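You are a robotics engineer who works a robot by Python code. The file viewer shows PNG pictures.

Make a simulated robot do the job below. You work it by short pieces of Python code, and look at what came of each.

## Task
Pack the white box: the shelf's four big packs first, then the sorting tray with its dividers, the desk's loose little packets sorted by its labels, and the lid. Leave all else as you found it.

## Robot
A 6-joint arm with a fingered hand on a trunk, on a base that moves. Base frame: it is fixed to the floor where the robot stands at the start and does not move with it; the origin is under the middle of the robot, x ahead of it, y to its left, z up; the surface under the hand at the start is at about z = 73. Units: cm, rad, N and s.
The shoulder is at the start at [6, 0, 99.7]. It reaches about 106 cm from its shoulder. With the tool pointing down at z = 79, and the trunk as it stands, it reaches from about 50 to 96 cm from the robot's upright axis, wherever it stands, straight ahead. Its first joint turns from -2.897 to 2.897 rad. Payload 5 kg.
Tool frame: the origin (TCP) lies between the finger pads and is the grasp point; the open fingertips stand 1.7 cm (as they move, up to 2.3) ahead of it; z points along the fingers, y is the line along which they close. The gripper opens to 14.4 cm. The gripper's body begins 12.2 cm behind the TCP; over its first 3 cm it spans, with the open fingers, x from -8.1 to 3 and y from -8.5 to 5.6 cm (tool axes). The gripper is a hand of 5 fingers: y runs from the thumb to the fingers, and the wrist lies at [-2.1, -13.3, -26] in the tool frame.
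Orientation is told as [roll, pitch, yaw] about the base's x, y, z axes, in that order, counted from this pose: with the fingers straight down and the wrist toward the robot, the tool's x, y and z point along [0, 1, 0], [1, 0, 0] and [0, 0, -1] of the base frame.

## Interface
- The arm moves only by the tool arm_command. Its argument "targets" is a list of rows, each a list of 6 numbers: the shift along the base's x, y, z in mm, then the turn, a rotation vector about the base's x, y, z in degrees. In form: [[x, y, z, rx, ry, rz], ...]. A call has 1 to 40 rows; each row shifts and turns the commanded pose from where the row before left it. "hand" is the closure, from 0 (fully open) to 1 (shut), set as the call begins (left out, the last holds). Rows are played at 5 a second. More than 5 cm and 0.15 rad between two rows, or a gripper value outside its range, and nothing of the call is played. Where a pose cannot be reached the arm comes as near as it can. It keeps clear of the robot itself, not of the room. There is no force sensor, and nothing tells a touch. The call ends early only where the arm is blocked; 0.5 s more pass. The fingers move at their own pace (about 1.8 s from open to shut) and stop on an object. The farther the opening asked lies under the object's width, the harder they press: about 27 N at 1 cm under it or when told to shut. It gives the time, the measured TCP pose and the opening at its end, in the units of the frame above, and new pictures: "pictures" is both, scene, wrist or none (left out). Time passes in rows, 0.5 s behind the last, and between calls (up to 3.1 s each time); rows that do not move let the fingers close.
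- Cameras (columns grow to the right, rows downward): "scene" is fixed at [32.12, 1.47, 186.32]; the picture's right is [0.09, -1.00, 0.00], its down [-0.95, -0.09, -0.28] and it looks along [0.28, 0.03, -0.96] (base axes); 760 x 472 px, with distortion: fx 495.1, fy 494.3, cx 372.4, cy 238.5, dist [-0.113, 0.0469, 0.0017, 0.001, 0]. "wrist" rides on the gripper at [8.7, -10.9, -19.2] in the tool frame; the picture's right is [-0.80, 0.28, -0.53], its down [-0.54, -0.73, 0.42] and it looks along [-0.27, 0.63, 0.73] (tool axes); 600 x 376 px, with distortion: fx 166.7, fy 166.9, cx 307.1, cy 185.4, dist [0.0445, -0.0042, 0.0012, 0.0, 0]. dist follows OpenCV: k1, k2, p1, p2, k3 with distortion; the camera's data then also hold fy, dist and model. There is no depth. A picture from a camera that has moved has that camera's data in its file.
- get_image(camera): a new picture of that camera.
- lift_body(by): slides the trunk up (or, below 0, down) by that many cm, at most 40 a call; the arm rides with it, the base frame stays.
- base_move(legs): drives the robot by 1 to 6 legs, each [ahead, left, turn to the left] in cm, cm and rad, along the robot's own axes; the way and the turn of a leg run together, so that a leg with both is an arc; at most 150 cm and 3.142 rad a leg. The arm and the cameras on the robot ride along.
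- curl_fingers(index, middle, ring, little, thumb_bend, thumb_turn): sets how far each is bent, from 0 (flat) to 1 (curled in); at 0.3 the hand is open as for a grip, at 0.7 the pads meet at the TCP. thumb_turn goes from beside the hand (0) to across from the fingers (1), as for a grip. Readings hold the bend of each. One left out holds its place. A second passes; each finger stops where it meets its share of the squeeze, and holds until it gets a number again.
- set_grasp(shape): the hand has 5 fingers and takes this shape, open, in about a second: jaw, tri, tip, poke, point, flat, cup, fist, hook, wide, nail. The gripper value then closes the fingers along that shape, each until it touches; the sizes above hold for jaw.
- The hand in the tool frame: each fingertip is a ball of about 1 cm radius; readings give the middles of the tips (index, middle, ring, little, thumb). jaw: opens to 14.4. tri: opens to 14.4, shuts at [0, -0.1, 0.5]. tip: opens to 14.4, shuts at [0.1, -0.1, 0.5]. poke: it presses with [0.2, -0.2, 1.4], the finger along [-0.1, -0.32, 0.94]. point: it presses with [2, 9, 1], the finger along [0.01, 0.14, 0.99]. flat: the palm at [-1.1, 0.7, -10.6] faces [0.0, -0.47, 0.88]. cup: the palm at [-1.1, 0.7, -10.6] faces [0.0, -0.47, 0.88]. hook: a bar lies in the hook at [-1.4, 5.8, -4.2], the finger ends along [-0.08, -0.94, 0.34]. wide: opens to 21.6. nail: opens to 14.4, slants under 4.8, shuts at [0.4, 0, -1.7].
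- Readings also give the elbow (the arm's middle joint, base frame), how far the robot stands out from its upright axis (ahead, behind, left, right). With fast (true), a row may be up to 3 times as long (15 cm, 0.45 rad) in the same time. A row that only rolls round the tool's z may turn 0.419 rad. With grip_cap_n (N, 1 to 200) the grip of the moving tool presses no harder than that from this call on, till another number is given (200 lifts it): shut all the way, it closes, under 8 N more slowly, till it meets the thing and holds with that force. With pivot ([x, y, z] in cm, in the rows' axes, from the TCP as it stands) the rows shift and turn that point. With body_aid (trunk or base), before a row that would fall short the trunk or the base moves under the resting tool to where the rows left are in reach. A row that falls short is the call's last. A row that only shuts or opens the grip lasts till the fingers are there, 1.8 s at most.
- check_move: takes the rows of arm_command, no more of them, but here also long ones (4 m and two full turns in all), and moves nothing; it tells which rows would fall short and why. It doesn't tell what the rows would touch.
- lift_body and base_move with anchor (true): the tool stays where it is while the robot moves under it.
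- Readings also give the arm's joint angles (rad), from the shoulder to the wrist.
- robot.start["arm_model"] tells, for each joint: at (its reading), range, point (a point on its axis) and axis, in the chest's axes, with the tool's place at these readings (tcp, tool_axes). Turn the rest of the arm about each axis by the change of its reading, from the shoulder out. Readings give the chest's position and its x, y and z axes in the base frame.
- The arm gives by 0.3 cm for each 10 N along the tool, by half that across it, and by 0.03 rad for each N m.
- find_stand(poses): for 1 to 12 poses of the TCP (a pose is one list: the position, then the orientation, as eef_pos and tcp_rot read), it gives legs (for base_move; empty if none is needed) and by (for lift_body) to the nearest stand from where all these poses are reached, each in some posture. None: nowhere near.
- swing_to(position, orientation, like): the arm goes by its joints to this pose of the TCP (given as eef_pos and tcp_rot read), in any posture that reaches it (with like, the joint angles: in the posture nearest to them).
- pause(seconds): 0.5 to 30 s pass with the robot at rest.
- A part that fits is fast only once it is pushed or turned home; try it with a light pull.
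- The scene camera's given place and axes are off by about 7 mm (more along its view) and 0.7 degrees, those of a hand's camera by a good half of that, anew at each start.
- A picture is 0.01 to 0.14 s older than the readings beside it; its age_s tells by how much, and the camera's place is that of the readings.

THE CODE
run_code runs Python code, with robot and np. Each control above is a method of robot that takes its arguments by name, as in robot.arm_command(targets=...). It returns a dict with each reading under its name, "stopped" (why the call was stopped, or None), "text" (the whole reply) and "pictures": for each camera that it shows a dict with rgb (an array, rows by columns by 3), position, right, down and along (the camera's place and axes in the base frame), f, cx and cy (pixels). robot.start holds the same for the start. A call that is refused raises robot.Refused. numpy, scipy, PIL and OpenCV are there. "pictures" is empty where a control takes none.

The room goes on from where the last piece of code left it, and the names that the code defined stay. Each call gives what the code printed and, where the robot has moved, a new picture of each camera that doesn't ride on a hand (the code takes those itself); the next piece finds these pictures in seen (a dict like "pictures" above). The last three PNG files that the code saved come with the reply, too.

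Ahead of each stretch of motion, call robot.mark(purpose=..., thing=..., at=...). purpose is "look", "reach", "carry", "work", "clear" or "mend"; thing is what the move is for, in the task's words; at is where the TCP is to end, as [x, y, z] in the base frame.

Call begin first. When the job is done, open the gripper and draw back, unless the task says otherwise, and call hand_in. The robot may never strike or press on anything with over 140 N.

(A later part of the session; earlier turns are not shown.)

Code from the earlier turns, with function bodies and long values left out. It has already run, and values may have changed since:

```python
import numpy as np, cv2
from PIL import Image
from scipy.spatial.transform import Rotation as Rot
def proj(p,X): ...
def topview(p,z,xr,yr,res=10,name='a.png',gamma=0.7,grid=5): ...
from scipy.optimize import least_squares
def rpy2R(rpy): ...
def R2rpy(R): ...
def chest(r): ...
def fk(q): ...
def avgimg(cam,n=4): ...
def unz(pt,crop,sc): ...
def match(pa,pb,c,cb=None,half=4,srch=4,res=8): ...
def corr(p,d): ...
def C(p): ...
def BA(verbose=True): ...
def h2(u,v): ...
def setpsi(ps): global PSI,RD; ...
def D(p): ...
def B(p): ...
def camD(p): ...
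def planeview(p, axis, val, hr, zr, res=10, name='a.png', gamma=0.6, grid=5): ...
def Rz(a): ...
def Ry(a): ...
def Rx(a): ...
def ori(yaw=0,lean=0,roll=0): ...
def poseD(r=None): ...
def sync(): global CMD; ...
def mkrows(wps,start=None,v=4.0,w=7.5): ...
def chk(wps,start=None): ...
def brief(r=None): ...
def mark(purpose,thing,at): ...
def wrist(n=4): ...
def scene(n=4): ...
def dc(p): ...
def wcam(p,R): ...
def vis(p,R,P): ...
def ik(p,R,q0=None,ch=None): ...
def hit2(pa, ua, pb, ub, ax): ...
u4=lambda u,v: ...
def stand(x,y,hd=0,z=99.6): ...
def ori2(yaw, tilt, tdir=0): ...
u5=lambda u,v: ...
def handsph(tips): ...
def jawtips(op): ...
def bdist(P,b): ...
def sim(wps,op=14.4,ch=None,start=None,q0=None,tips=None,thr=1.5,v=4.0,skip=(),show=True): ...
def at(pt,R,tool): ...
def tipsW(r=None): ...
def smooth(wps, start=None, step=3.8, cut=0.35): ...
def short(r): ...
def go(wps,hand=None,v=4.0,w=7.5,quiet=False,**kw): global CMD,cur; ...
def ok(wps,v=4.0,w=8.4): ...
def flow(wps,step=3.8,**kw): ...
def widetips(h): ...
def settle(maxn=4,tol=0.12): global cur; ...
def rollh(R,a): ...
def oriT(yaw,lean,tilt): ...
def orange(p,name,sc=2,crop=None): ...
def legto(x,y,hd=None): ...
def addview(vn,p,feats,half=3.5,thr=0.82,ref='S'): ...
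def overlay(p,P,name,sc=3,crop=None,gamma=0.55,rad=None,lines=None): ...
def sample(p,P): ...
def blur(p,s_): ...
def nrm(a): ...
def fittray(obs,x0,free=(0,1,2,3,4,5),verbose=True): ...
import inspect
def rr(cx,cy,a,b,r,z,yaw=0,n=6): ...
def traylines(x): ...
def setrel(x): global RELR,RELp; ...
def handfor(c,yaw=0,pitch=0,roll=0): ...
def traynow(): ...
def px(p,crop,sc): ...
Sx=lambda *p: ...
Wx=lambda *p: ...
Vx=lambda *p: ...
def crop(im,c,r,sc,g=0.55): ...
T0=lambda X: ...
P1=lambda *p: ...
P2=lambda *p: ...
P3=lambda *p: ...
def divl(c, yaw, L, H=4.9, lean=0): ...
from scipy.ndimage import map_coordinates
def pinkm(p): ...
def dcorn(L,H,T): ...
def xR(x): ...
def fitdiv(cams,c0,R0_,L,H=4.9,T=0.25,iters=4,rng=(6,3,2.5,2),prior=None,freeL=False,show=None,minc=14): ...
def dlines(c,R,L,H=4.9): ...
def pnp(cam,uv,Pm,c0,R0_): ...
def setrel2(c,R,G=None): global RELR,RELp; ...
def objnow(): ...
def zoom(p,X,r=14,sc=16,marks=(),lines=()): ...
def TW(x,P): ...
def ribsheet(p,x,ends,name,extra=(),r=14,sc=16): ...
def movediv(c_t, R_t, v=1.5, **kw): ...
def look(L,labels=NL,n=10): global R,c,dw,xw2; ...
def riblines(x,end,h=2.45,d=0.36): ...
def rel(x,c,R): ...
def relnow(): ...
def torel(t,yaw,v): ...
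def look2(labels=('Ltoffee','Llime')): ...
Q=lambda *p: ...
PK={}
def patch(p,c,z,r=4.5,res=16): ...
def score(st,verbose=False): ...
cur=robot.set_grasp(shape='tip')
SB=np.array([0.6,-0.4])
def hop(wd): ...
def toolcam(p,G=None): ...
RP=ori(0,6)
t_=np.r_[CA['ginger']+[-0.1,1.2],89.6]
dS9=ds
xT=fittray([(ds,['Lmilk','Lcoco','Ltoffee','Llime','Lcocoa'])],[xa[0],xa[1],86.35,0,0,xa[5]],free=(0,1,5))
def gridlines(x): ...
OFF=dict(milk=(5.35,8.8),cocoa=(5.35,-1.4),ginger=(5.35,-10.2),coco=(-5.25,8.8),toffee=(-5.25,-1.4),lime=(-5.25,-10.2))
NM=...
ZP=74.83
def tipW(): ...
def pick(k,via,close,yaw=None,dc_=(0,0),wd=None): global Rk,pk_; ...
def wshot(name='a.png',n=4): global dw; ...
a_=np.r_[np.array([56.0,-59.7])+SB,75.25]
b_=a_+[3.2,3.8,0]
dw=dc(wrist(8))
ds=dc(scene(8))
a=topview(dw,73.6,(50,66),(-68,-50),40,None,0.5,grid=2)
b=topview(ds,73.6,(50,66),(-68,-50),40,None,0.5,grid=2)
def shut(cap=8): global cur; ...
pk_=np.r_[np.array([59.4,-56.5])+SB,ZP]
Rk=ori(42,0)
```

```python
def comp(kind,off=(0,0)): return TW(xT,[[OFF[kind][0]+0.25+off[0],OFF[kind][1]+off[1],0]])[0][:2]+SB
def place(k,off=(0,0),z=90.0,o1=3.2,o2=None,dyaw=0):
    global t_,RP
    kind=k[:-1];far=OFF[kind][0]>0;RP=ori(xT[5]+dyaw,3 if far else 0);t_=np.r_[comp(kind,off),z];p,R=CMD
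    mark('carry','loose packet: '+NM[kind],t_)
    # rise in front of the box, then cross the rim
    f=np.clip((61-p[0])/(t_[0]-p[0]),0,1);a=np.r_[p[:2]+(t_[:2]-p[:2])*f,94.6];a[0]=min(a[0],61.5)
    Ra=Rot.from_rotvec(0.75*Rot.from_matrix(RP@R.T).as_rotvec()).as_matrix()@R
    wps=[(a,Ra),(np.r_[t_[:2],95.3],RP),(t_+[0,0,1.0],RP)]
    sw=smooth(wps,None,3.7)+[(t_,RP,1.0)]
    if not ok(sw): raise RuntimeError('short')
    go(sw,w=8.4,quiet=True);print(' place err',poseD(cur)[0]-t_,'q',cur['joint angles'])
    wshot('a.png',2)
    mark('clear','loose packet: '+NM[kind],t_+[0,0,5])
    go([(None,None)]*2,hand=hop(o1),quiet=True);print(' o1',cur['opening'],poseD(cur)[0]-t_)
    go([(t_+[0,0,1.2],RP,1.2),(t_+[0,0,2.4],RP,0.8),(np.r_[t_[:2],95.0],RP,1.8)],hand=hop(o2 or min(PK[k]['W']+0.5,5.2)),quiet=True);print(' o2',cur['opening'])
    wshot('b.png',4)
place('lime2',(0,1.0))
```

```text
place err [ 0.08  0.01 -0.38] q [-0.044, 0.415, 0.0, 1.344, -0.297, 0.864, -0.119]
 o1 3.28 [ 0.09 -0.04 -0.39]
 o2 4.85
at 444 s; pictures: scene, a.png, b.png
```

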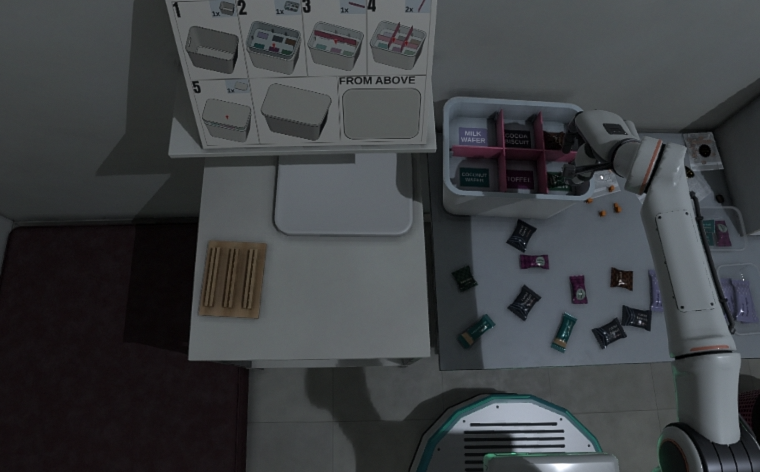

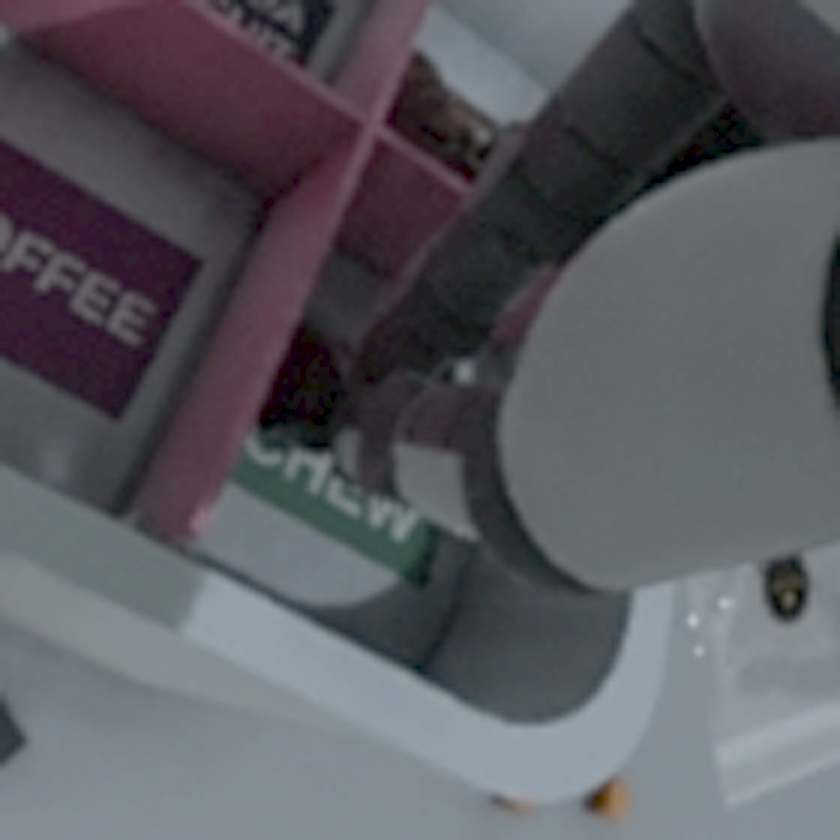

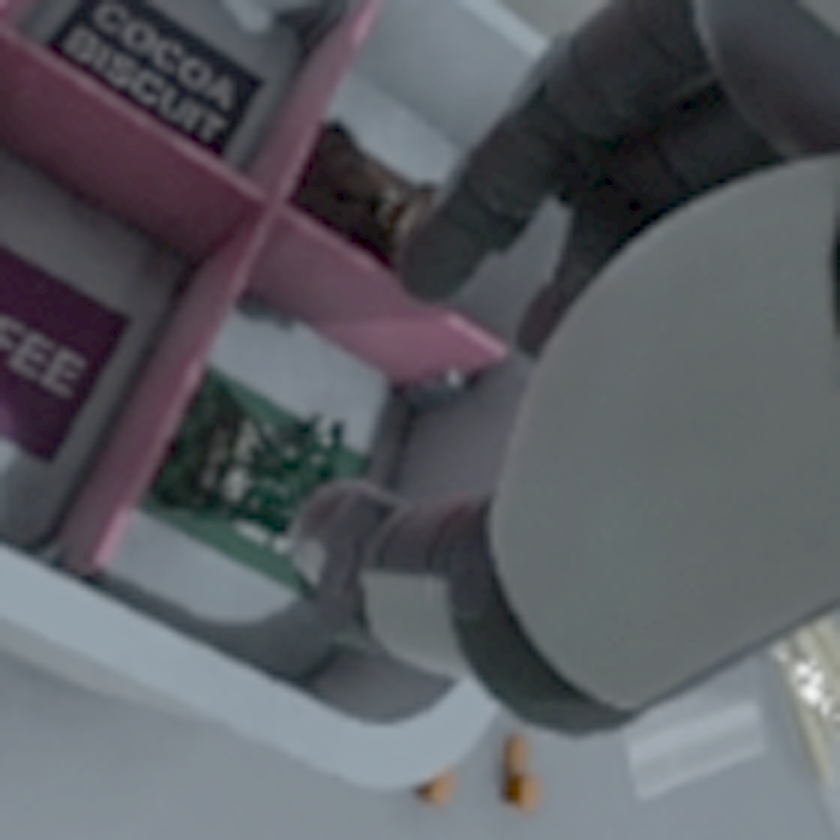

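```python
def lobe():
    im=wrist(2)['rgb'].astype(float);a=im[219:226,289:294].reshape(-1,3).mean(0);b=im[196:202,280:286].reshape(-1,3).mean(0);return a,b
def pick(k,yaw=None,dc_=(0,0),wd=None,via=None):
    global pk_,Rk
    v=PK[k];y_=v['yaw'] if yaw is None else yaw;pk_=np.r_[v['c']+SB+dc_,ZP];Rk=ori(y_,0);p,R=CMD
    mark('reach','loose packet: '+NM[k[:-1]],pk_)
    if via is None:
        f=np.clip((60.5-p[0])/(pk_[0]-p[0]),0,1);a=np.r_[p[:2]+(pk_[:2]-p[:2])*f,95.0];a[0]=min(a[0],60.5)
        via=[(a,Rot.from_rotvec(0.35*Rot.from_matrix(Rk@R.T).as_rotvec()).as_matrix()@R)]
    wps=list(via)+[(pk_+[0,0,7],Rk),(pk_+[0,0,1.7],Rk)]
    sw=smooth(wps,None,3.9)+[(pk_+[0,0,0.6],Rk,1.2),(pk_+[0,0,0.08],Rk,0.6)]
    if not ok(sw): raise RuntimeError('short')
    go(sw,w=8.4,hand=hop((wd or v['W'])+1.1),grip_cap_n=8,quiet=True)
    e=poseD(cur)[0]-pk_;print(k,'err',e,'q',cur['joint angles'])
    if e[2]>0.14 or e[2]<-0.17: go([(CMD[0]-[0,0,e[2]+0.03],Rk)],quiet=True);print(' z fix',poseD(cur)[0])
    shut();a0,b0=lobe()
    mark('carry','loose packet: '+NM[k[:-1]],np.r_[comp(k[:-1]),90])
    go([(CMD[0]+[0,0,1.5],Rk,0.8),(CMD[0]+[0,0,4.5],Rk,1.6)],quiet=True)
    a1,b1=lobe();wshot('c.png',3)
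    d=np.linalg.norm(a1/a1.sum()-b1/b1.sum());held=(a1.mean()<0.62*b1.mean()) or d>0.05
    print(' lobe',a0.round(),a1.round(),'desk',b1.round(),'held',held,cur['opening']);return held
if pick('ginger2'): place('ginger2',(0,-1.1),90.8)
```

```text
ginger2 err [-0.14 -0.08  0.04] q [0.394, 0.108, 0.0, 2.143, 0.496, 0.361, -0.887]
 closed 0.0 waits 0 [[56.22, -63.96, 74.3], [54.19, -63.86, 74.39]]
 lobe [9. 9. 8.] [6. 5. 5.] desk [36. 42. 46.] held True 0.0
 place err [ 0.19 -0.15 -0.29] q [0.002, 0.749, 0.0, 0.826, -0.293, 1.018, -0.237]
 o1 3.15 [ 0.19 -0.18 -0.24]
 o2 5.08
at 456 s; pictures: scene, c.png, a.png, b.png
```

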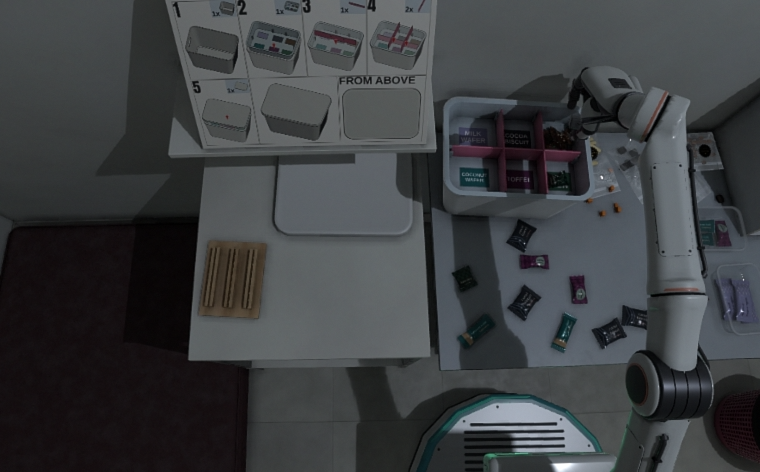

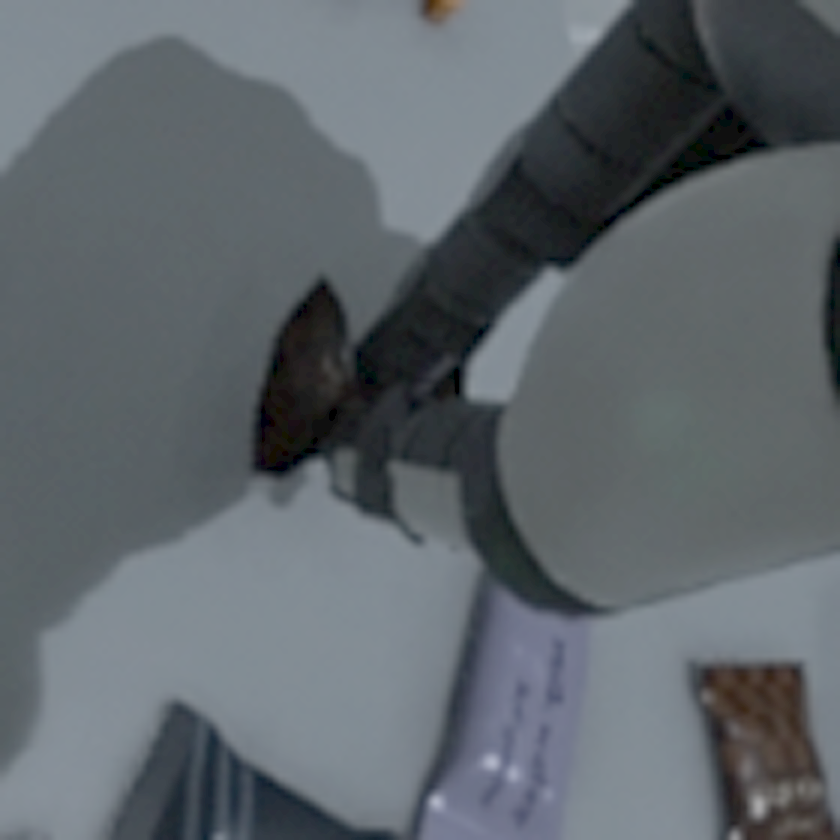

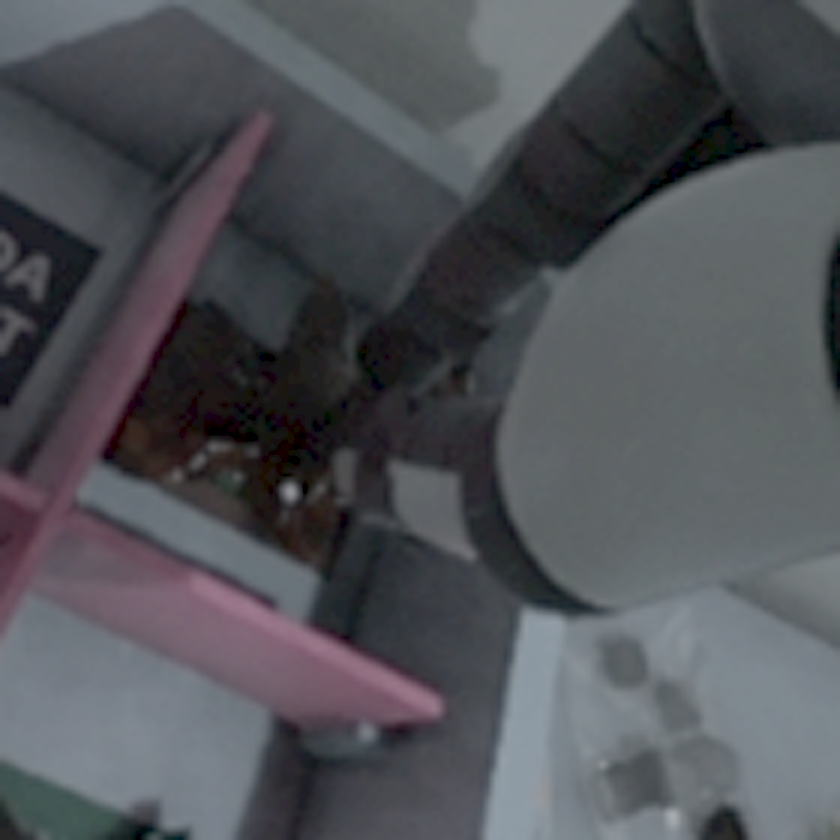

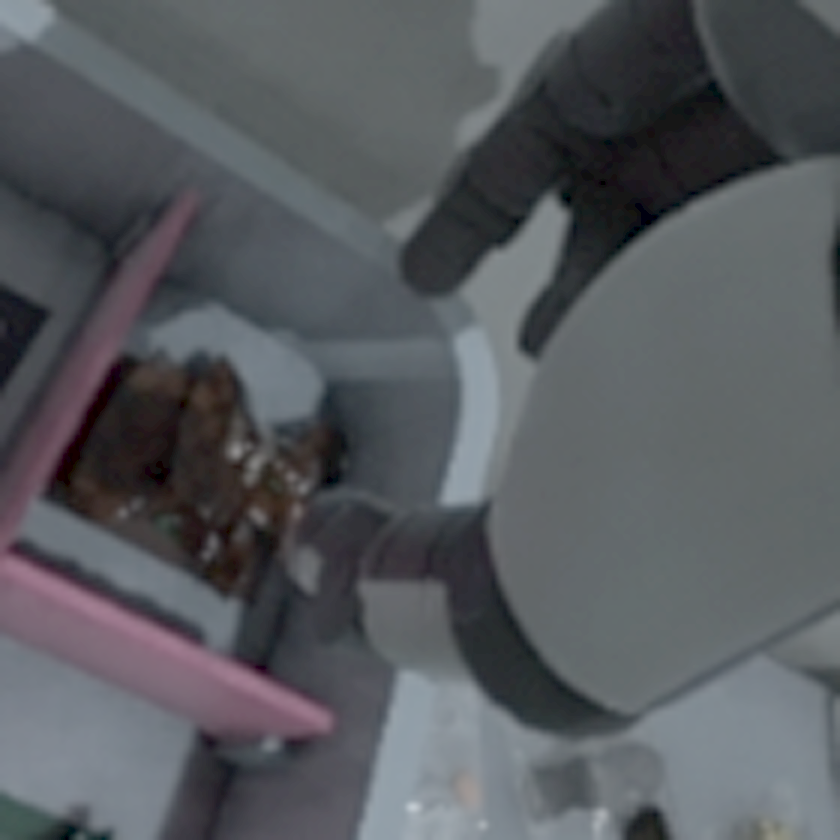

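```python
def place(k,off=(0,0),z=90.1,o1=3.0,o2=None,dyaw=0):
    global t_,RP
    kind=k[:-1];far=OFF[kind][0]>0;RP=ori(xT[5]+dyaw,3 if far else 0);t_=np.r_[comp(kind,off),z];p,R=CMD
    t1=np.r_[comp(kind,(np.clip(off[0],-0.8,0.8),off[1])),z];t2=np.r_[comp(kind,(0,off[1])),z]
    mark('carry','loose packet: '+NM[kind],t_)
    f=np.clip((61-p[0])/(t_[0]-p[0]),0,1);a=np.r_[p[:2]+(t_[:2]-p[:2])*f,94.6];a[0]=min(a[0],61.5)
    Ra=Rot.from_rotvec(0.75*Rot.from_matrix(RP@R.T).as_rotvec()).as_matrix()@R
    wps=[(a,Ra),(np.r_[t_[:2],95.5],RP),(t_+[0,0,1.0],RP)]
    sw=smooth(wps,None,3.7)+[(t_,RP,1.0)]
    if not ok(sw): raise RuntimeError('short')
    go(sw,w=8.4,quiet=True);print(' place err',poseD(cur)[0]-t_,'q',cur['joint angles'])
    wshot('a.png',2)
    mark('clear','loose packet: '+NM[kind],t_+[0,0,5])
    go([((t_+t1)/2,RP),(t1,RP)],hand=hop(o1),quiet=True);print(' o1',cur['opening'],poseD(cur)[0]-t1)
    go([((t1+t2)/2+[0,0,1.2],RP,1.4),(t2+[0,0,2.4],RP,0.8),(np.r_[t2[:2],95.0],RP,1.8)],hand=hop(o2 or min(PK[k]['W']+0.5,5.2)),quiet=True);print(' o2',cur['opening'])
    wshot('b.png',4)
if pick('toffee1'): place('toffee1',(1.7,0))
```

```text
toffee1 err [ 0.05  0.05 -0.01] q [-0.086, 0.141, 0.0, 2.101, -0.278, 0.302, 0.185]
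 closed 0.04 waits 0 [[60.95, -42.85, 74.33], [58.76, -43.08, 74.4]]
 lobe [10.  5. 10.] [12.  6. 12.] desk [ 7. 11. 13.] held True 0.04
 place err [ 0.17  0.05 -0.08] q [-0.168, 0.503, 0.0, 1.208, -0.412, 0.932, 0.023]
 o1 2.49 [ 0.14  0.07 -0.11]
 o2 4.25
at 468 s; pictures: scene, c.png, a.png, b.png
```

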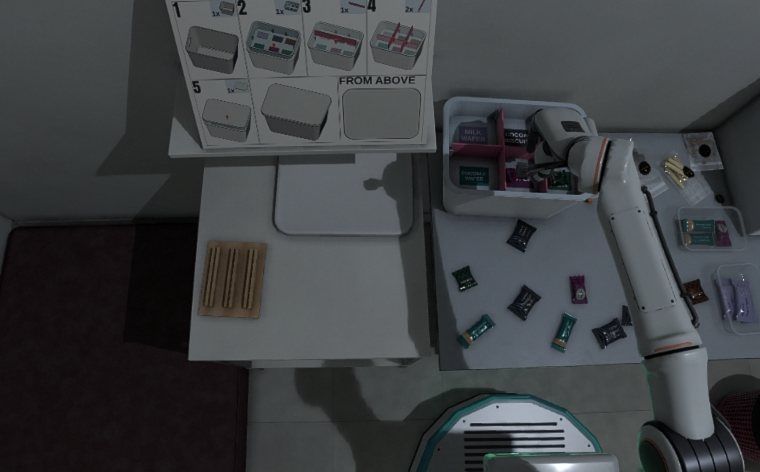

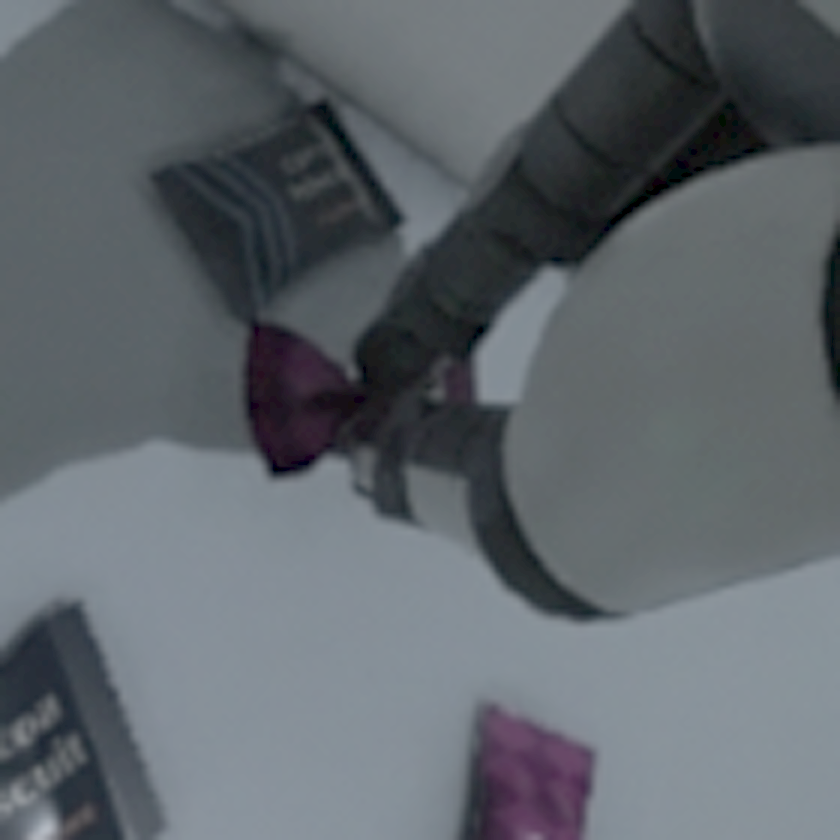

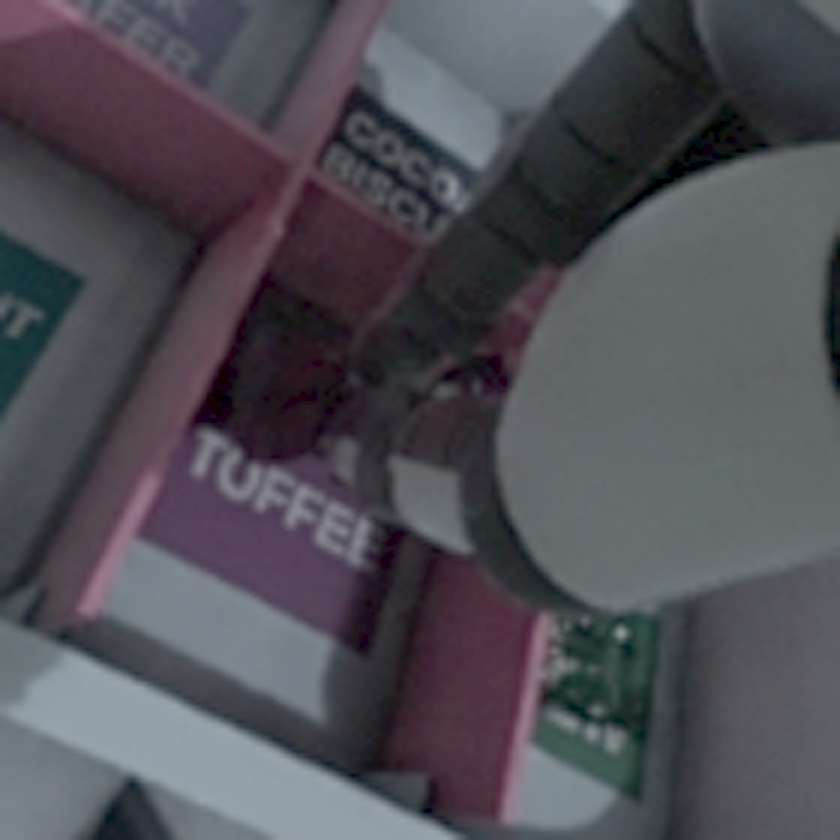

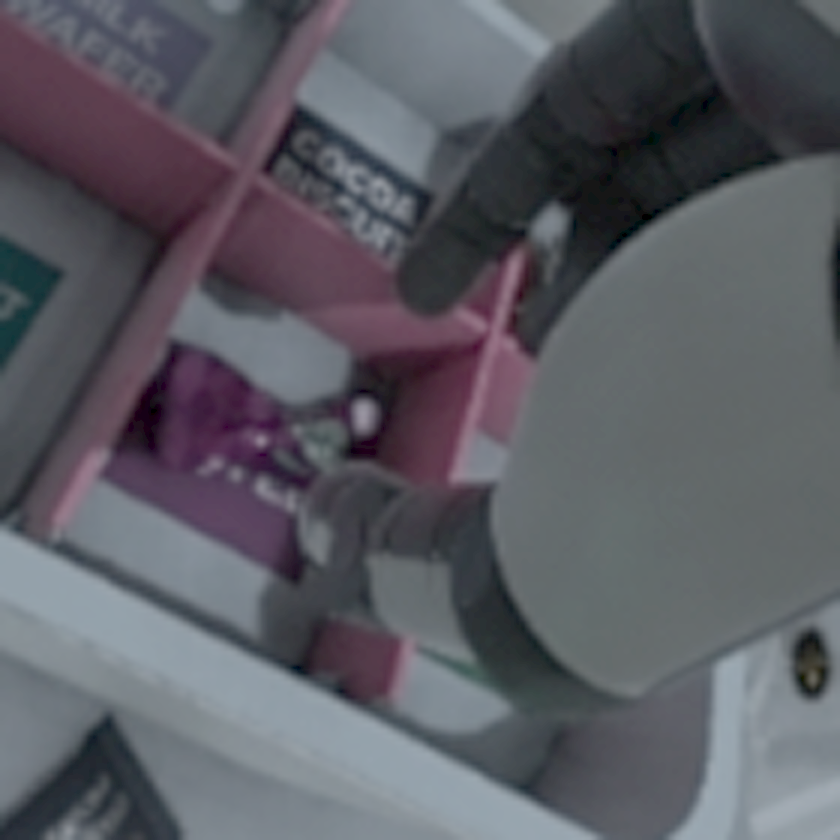

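```python
def shut(cap=8):
    global cur
    go([(None,None)]*5,hand=1.0,grip_cap_n=CAP,quiet=True);os_=[cur['opening']]
    for i in range(5):
        if cur['opening']<0.75 or (len(os_)>1 and os_[-2]-os_[-1]<0.15): break
        cur=robot.pause(seconds=0.5);os_.append(cur['opening'])
    print(' closed',os_,tipW())
CAP=2.5
p,R=CMD
print(ok([((56,-48,93),ori(30,0)),((53.4,-53.1,82),ori(89,0)),((53.4,-53.1,75),ori(89,0))]))
h=pick('toffee2')
```

```text
True
toffee2 err [-0.07 -0.07 -0.09] q [0.328, 0.429, 0.0, 1.705, 0.168, 1.566, -2.641]
 closed [0.03] [[53.3, -52.39, 74.23], [53.48, -54.59, 74.24]]
 lobe [11. 15. 15.] [ 8. 11. 10.] desk [30. 35. 39.] held True 0.03
at 476 s; pictures: scene, c.png
```

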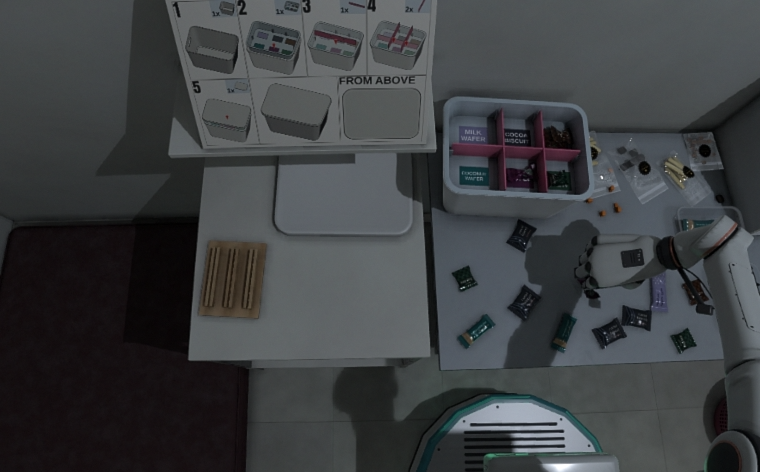

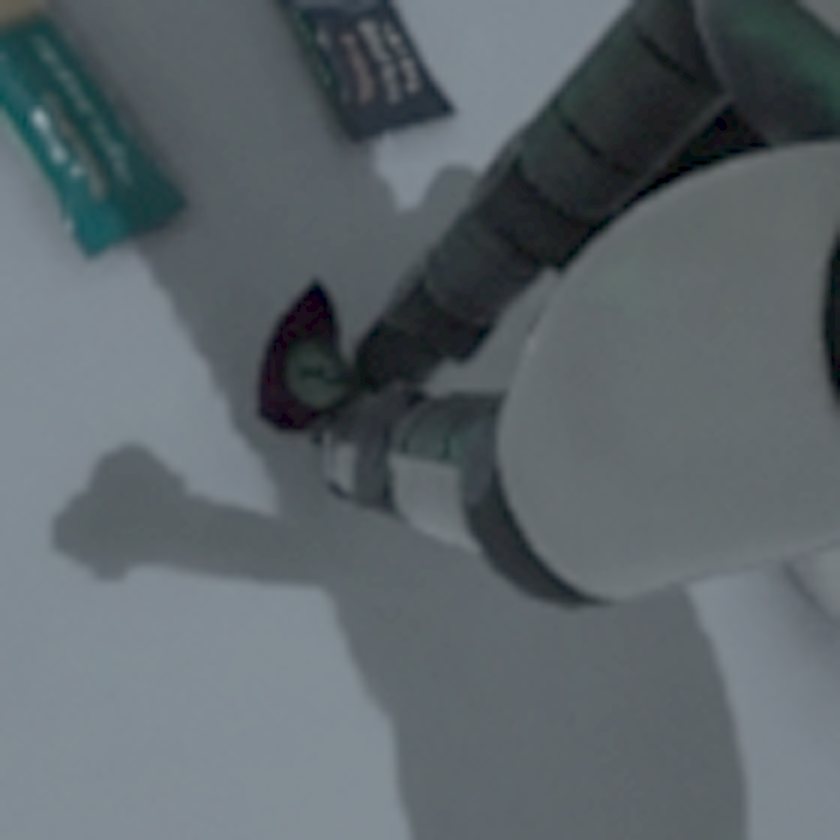

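```python
xT9=xT.copy()
def feat(p,sg):
    im=cv2.GaussianBlur(p['rgb'].astype(np.float32),(0,0),sg);return (im[...,0]-im[...,2])/(im.sum(2)+20)*100
TPT=[]
for d_ in np.linspace(-0.8,0.8,5):
    ring=rr(0,0,23.55+2*d_,32.4+2*d_,4+d_,5.35,n=8);TPT+=[np.linspace(ring[i],ring[i+1],max(2,int(np.linalg.norm(ring[i+1]-ring[i])*1.5)))[:-1] for i in range(len(ring)-1)]
    TPT+=[np.linspace([d_*.7,13,4.9],[d_*.7,-13,4.9],40),np.linspace([-9,3.05+d_*.7,4.9],[9,3.05+d_*.7,4.9],28),np.linspace([-9,-5.88+d_*.7,4.9],[9,-5.88+d_*.7,4.9],28)]
TPT=np.vstack(TPT)
def track(ds,x0=None,verbose=True):
    x=np.array(xT if x0 is None else x0,float)
    for sg in(3,1.2):
        F0=map_coordinates(feat(dS9,sg),proj(dS9,TW(xT9,TPT))[:,::-1].T,order=1);F=feat(ds,sg)
        def f(y):
            xx=x.copy();xx[[0,1,5]]=y[:3];return map_coordinates(F,proj(ds,TW(xx,TPT))[:,::-1].T,order=1)*y[3]+y[4]-F0
        so=least_squares(f,np.r_[x[[0,1,5]],1,0],loss='cauchy',f_scale=1.0,diff_step=None,x_scale=[1,1,4,1,1],jac=lambda y:np.array([(f(y+d)-f(y-d))/(2*d.sum()) for d in np.diag([.05,.05,.2,.01,.01])]).T)
        x[[0,1,5]]=so.x[:3]
    if verbose: print('tray',x[[0,1,5]],'med',np.median(abs(so.fun)).round(2))
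    return x
print(xT9);ds=dc(scene(6));xT=track(ds)
overlay(ds,[],'a.png',6,(425,80,605,220),lines=traylines(xT)[:1]+gridlines(xT),gamma=0.65)
```

```text
[ 80.86 -35.86  86.35   0.     0.    -3.43]
tray [ 81.24 -35.84  -4.41] med 0.32
at 477 s; pictures: a.png
```

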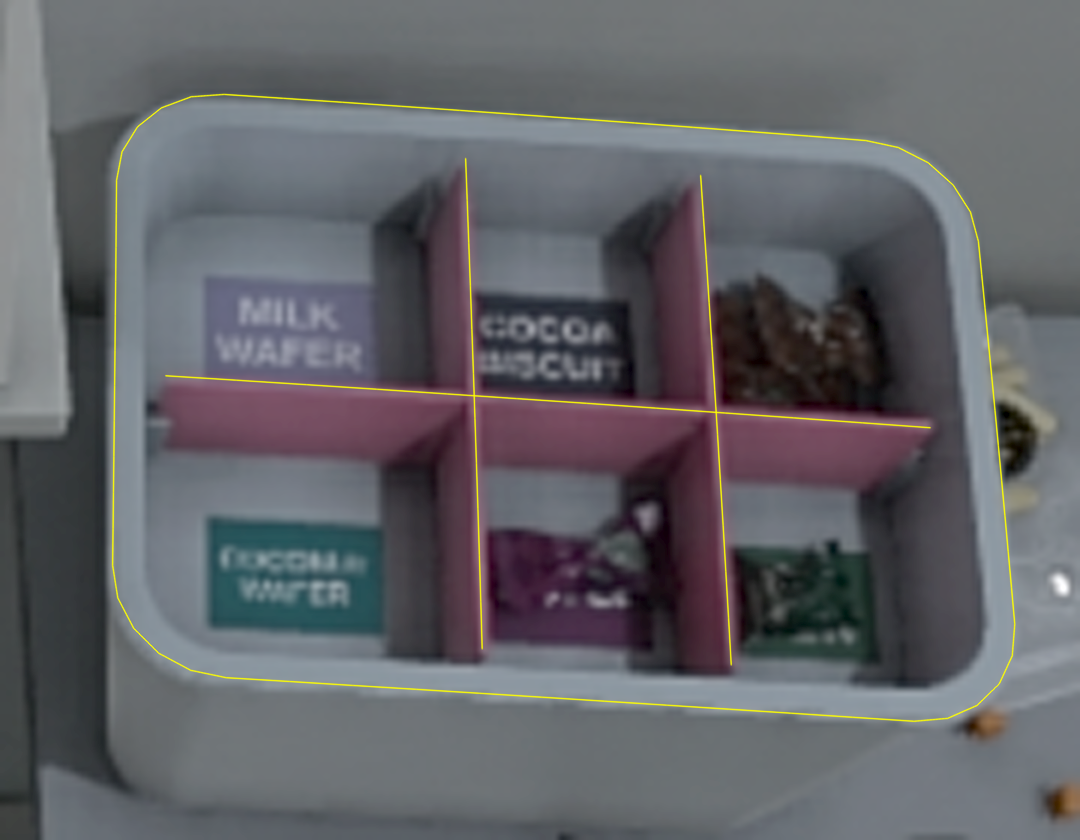

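```python
src=inspect.getsource(place).replace('np.clip(off[0],-0.8,0.8)','np.clip(off[0],-0.4,0.4)').replace('z=90.1','z=90.4').replace('o1=3.0','o1=2.7');exec(src)
def comp(kind,off=(0,0)): return TW(xT,[[OFF[kind][0]+0.05+off[0],OFF[kind][1]+off[1],0]])[0][:2]+SB
CAP=4
place('toffee2',(-1.2,0),90.6)
```

```text
place err [-0.17 -0.15 -0.03] q [-0.178, 0.41, 0.0, 1.332, -0.428, 0.906, 0.079]
 o1 1.93 [-0.04 -0.15 -0.07]
 o2 4.01
at 484 s; pictures: scene, a.png, b.png
```

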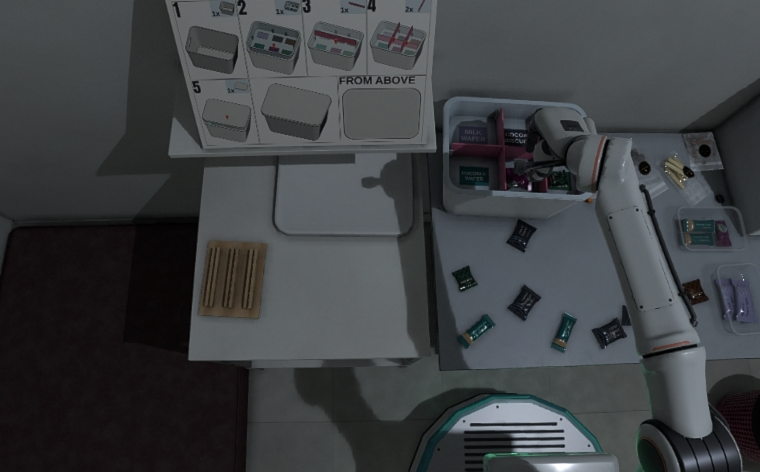

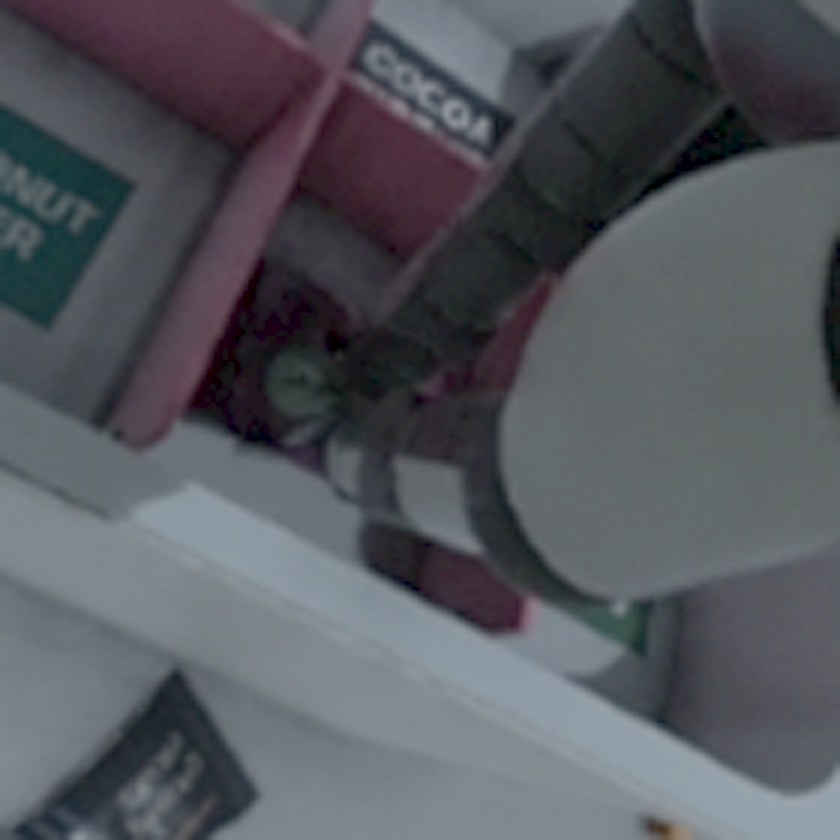

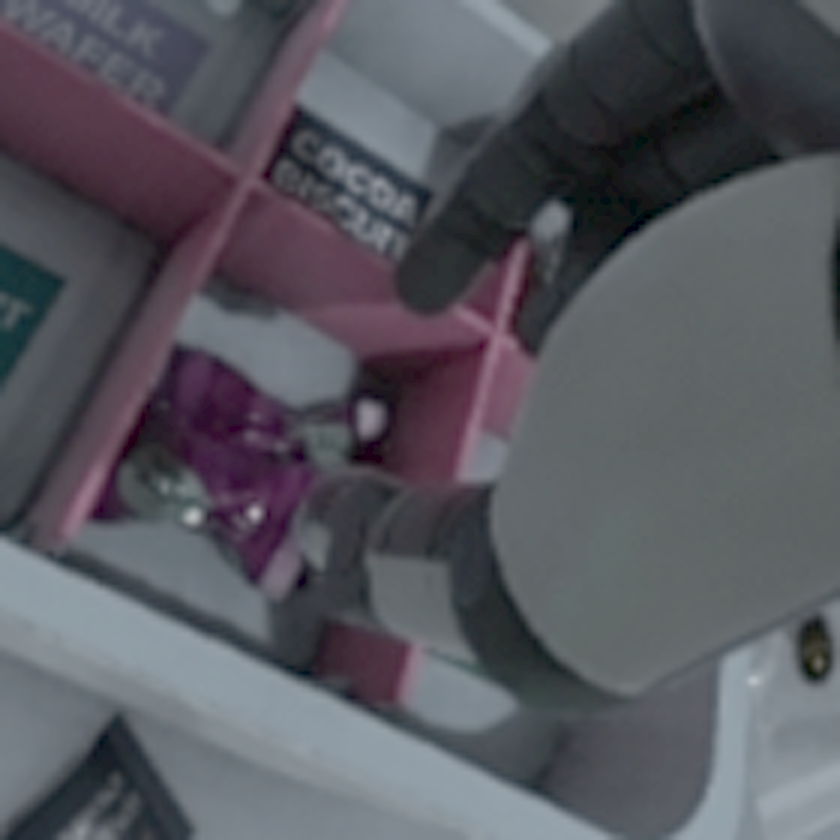

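```python
src=inspect.getsource(place).replace('np.clip(off[0],-0.4,0.4)','np.clip(off[0],-(1.3 if z>91.2 else 0.4),1.3 if z>91.2 else 0.4)');exec(src)
def cycle(k,off=(0,0),z=90.4,o1=2.7,**kw):
    global xT
    if pick(k,**kw):
        x=track(dc(scene(3)))
        if np.linalg.norm(x[:2]-xT[:2])<1.5 and abs(x[5]-xT[5])<3: xT=x
        else: raise RuntimeError('tray moved?')
        place(k,off,z,o1)
cycle('cocoa2',(2.1,0),91.6,2.2)
```

```text
Traceback (most recent call last):
  File "code189", line 2, in <module>
    src=inspect.getsource(place).replace('np.clip(off[0],-0.4,0.4)','np.clip(off[0],-(1.3 if z>91.2 else 0.4),1.3 if z>91.2 else 0.4)');exec(src)
        ~~~~~~~~~~~~~~~~~^^^^^^^
OSError: could not get source code
at 484 s; pictures: none, as the robot has not moved
```

```python
def place(k,off=(0,0),z=90.4,o1=2.7,o2=None,dyaw=0):
    global t_,RP
    kind=k[:-1];far=OFF[kind][0]>0;RP=ori(xT[5]+dyaw,3 if far else 0);t_=np.r_[comp(kind,off),z];p,R=CMD;m=1.3 if z>91.2 else 0.4
    t1=np.r_[comp(kind,(np.clip(off[0],-m,m),off[1])),z];t2=np.r_[comp(kind,(np.clip(off[0],-m,m)*0.5,off[1])),z]
    mark('carry','loose packet: '+NM[kind],t_)
    f=np.clip((61-p[0])/(t_[0]-p[0]),0,1);a=np.r_[p[:2]+(t_[:2]-p[:2])*f,94.6];a[0]=min(a[0],61.5)
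    Ra=Rot.from_rotvec(0.75*Rot.from_matrix(RP@R.T).as_rotvec()).as_matrix()@R
    wps=[(a,Ra),(np.r_[t_[:2],95.5],RP),(t_+[0,0,1.0],RP)]
    sw=smooth(wps,None,3.7)+[(t_,RP,1.0)]
    if not ok(sw): raise RuntimeError('short')
    go(sw,w=8.4,quiet=True);print(' place err',poseD(cur)[0]-t_,'q',cur['joint angles'])
    wshot('a.png',2)
    mark('clear','loose packet: '+NM[kind],t_+[0,0,5])
    go([((t_+t1)/2,RP),(t1,RP)],hand=hop(o1),quiet=True);print(' o1',cur['opening'],poseD(cur)[0]-t1)
    go([((t1+t2)/2+[0,0,1.2],RP,1.4),(t2+[0,0,2.3],RP,0.8),(np.r_[t2[:2],95.2],RP,1.8)],hand=hop(o2 or min(PK[k]['W']+0.5,5.2)),quiet=True);print(' o2',cur['opening'])
    wshot('b.png',4)
def cycle(k,off=(0,0),z=90.4,o1=2.7,**kw):
    global xT
    if pick(k,**kw):
        x=track(dc(scene(3)))
        if np.linalg.norm(x[:2]-xT[:2])<1.5 and abs(x[5]-xT[5])<3: xT=x
        else: raise RuntimeError('tray moved?')
        place(k,off,z,o1)
cycle('cocoa2',(2.1,0),91.6,2.2)
```

```text
cocoa2 err [-0.   -0.13  0.06] q [0.075, 0.058, 0.0, 2.203, 0.686, 0.803, -1.836]
 closed [0.0] [[50.61, -39.21, 74.47], [50.0, -40.58, 74.5]]
 lobe [2. 3. 4.] [16. 20. 22.] desk [33. 39. 43.] held True 0.0
tray [ 81.24 -35.84  -4.48] med 0.32
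clock: 494.2
eef_pos: [91.82, -28.1, 95.36]
tcp_rot: [-0.004, -0.056, 0.047]
opening: 0.0
shape: tip
bend: [0.7, 0.98, 1.0, 1.0, 0.71, 1.0]
fingertips: [[0.34, 0.41, 0.47], [-1.18, -0.52, -7.95], [-3.58, -0.77, -8.82], [-5.16, -0.93, -9.7], [0.06, -0.98, 0.42]]
joint angles: [-0.141, 1.007, 0.0, 0.25, -0.529, 1.412, -0.223]
elbow: [39.84, -39.37, 104.17]
out of reach, approached as far as the arm can: row 13 (row 13: the arm is stretched; short by 0.5 cm and 0.0 rad)
joints allow a turn about the tool's z of: [0.0, 0.0]
trunk travel left (down, up): [-29.9, 29.1]
robot x, y, heading: [3.15, -47.0, 0.082]
stands out: [95.5, 31.9, 31.9, 31.9]
chest position: [3.19, -46.95, 88.84]
chest axes: [[0.9965, 0.084, -0.0019], [-0.084, 0.9965, -0.0007], [0.0018, 0.0009, 1.0]]
t 494.2 tcp [ 88.05 -38.31  95.36] err [-1.15 -0.1   3.76] rot err [-0.24 -0.19  0.66] open 0.0 q [-0.141, 1.007, 0.0, 0.25, -0.529, 1.412, -0.223] trunk [-29.9, 29.1]  
Traceback (most recent call last):
  File "code190", line 25, in <module>
    cycle('cocoa2',(2.1,0),91.6,2.2)
    ~~~~~^^^^^^^^^^^^^^^^^^^^^^^^^^^
  File "code190", line 24, in cycle
    place(k,off,z,o1)
    ~~~~~^^^^^^^^^^^^
  File "code190", line 12, in place
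    go(sw,w=8.4,quiet=True);print(' place err',poseD(cur)[0]-t_,'q',cur['joint angles'])
    ~~^^^^^^^^^^^^^^^^^^^^^
  File "code33", line 11, in go
    print(cur['text']);CMD=end;brief();sync();raise RuntimeError('move ended early')
                                              ^^^^^^^^^^^^^^^^^^^^^^^^^^^^^^^^^^^^^^
RuntimeError: move ended early
at 494 s; pictures: scene, c.png
```

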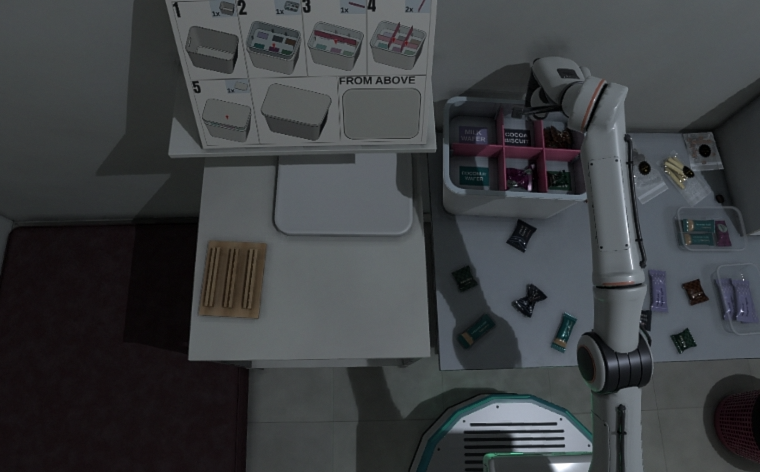

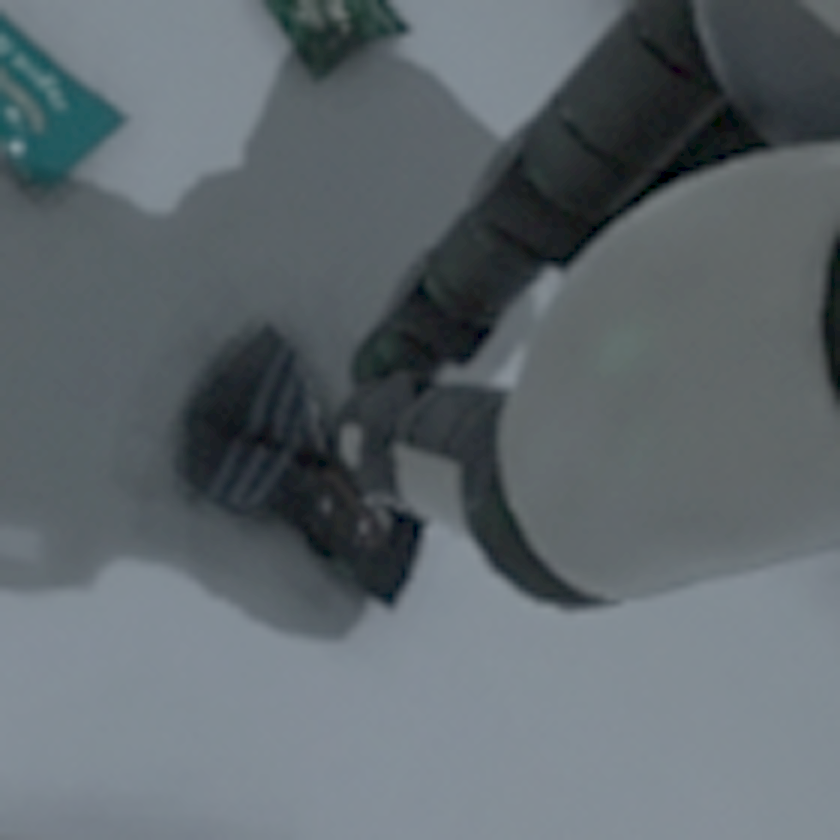

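```python
ds=dc(scene(8));topview(ds,73.7,(42,58),(-50,-32),40,'a.png',0.5,grid=2)
for ln in(3,8,12):
    print(ln,[ik(np.r_[comp('cocoa',(2.1,0)),z_],ori(-4.4,ln))[0][3].round(2) for z_ in(95.5,91.6)],[ik(np.r_[comp('milk',(0,0)),z_],ori(-4.4,ln))[0][3].round(2) for z_ in(95.5,91.6)])
```

```text
3 [np.float64(0.21), np.float64(0.42)] [np.float64(0.21), np.float64(0.21)]
8 [np.float64(0.59), np.float64(0.76)] [np.float64(0.49), np.float64(0.69)]
12 [np.float64(0.8), np.float64(0.92)] [np.float64(0.73), np.float64(0.86)]
at 494 s; pictures: a.png
```

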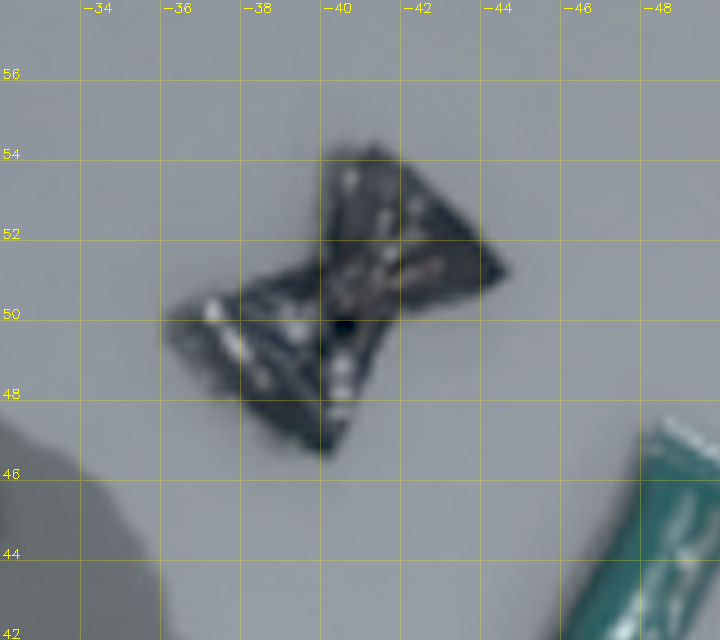

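```python
ZP=74.73;CAP=8
def patchc(cam,X,r=2):
    u=proj(cam,np.array(X,float)).round().astype(int);return cam['rgb'][u[1]-r:u[1]+r+1,u[0]-r:u[0]+r+1].reshape(-1,3).mean(0)
def pick(k,yaw=None,dc_=(0,0),wd=None,via=None,purpose='reach'):
    global pk_,Rk
    v=PK[k];y_=v['yaw'] if yaw is None else yaw;pk_=np.r_[v['c']+SB+dc_,ZP];Rk=ori(y_,0);p,R=CMD
    mark(purpose,'loose packet: '+NM[k[:-1]],pk_)
    if via is None:
        f=np.clip((60.5-p[0])/(pk_[0]-p[0]),0,1);a=np.r_[p[:2]+(pk_[:2]-p[:2])*f,95.0];a[0]=min(a[0],60.5)
        via=[(a,Rot.from_rotvec(0.35*Rot.from_matrix(Rk@R.T).as_rotvec()).as_matrix()@R)]
    wps=list(via)+[(pk_+[0,0,7],Rk),(pk_+[0,0,1.7],Rk)]
    sw=smooth(wps,None,3.9)+[(pk_+[0,0,0.6],Rk,1.2),(pk_+[0,0,0.08],Rk,0.6)]
    if not ok(sw): raise RuntimeError('short')
    go(sw,w=8.4,hand=hop((wd or v['W'])+1.1),grip_cap_n=8,quiet=True)
    e=poseD(cur)[0]-pk_;print(k,'err',e,'q',cur['joint angles'])
    if e[2]>0.07: go([(CMD[0]-[0,0,e[2]],Rk)],quiet=True);print(' z fix',poseD(cur)[0])
    shut()
    mark('carry','loose packet: '+NM[k[:-1]],np.r_[comp(k[:-1]),90])
    go([(CMD[0]+[0,0,1.5],Rk,0.8),(CMD[0]+[0,0,3.5],Rk,2),(CMD[0]+[0,0,8],Rk,2.3)],quiet=True)
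    wshot('c.png',3);p,R=poseD(cur)
    a=patchc(dw,p+R@[1.9,-0.5,0.9],1);b=patchc(dw,pk_*[1,1,0]+[0,0,73.7]+R@[2.0,-0.5,0],1);c_=patchc(dw,p+R@[5.5,2.5,0.9])
    col=lambda x:np.linalg.norm(x/x.sum()-np.array([.29,.34,.37]))
    held=(a.mean()<18 or col(a)>0.06) and b.mean()>24 and col(b)<0.04
    print(' lobe',a.round(),'desk spot',b.round(),'ref',c_.round(),'held',held,cur['opening']);return held
def place(k,off=(0,0),z=90.4,o1=2.7,o2=None,dyaw=0):
    global t_,RP
    kind=k[:-1];far=OFF[kind][0]>0;RP=ori(xT[5]+dyaw,9 if far else 0);bx=np.array([0.2 if far else 0,0,0]);t_=np.r_[comp(kind,off),z]+bx;p,R=CMD;m=1.3 if z>91.2 else 0.4
    t1=np.r_[comp(kind,(np.clip(off[0],-m,m),off[1])),z]+bx;t2=np.r_[comp(kind,(np.clip(off[0],-m,m)*0.5,off[1])),z]+bx
    mark('carry','loose packet: '+NM[kind],t_)
    f=np.clip((61-p[0])/(t_[0]-p[0]),0,1);a=np.r_[p[:2]+(t_[:2]-p[:2])*f,94.6];a[0]=min(a[0],61.5)
    Ra=Rot.from_rotvec(0.75*Rot.from_matrix(RP@R.T).as_rotvec()).as_matrix()@R
    wps=[(a,Ra),(np.r_[t_[:2],95.5],RP),(t_+[0,0,1.0],RP)]
    sw=smooth(wps,None,3.7)+[(t_,RP,1.0)]
    if not ok(sw): raise RuntimeError('short')
    go(sw,w=8.4,quiet=True);print(' place err',poseD(cur)[0]-t_,'q',cur['joint angles'])
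    wshot('a.png',2)
    mark('clear','loose packet: '+NM[kind],t_+[0,0,5])
    go([((t_+t1)/2,RP),(t1,RP)],hand=hop(o1),quiet=True);print(' o1',cur['opening'],poseD(cur)[0]-t1)
    go([((t1+t2)/2+[0,0,1.2],RP,1.4),(t2+[0,0,2.3],RP,0.8),(np.r_[t2[:2],95.2],RP,1.8)],hand=hop(o2 or min(PK[k]['W']+0.5,5.2)),quiet=True);print(' o2',cur['opening'])
    wshot('b.png',4)
PK['cocoa2']['c']=np.array([50.7,-40.8]);PK['cocoa2']['yaw']=45
h=pick('cocoa2',wd=3.4,purpose='mend')
```

```text
cocoa2 err [-0.47 -0.04  0.13] q [0.094, 0.044, 0.0, 2.218, 0.696, 0.759, -1.773]
 z fix [ 50.86 -41.24  74.9 ]
 closed [0.0] [[51.47, -40.51, 74.08], [50.27, -41.93, 74.34]]
 lobe [32. 38. 42.] desk spot [ 7. 10. 13.] ref [35. 40. 45.] held False 0.0
at 502 s; pictures: scene, c.png
```

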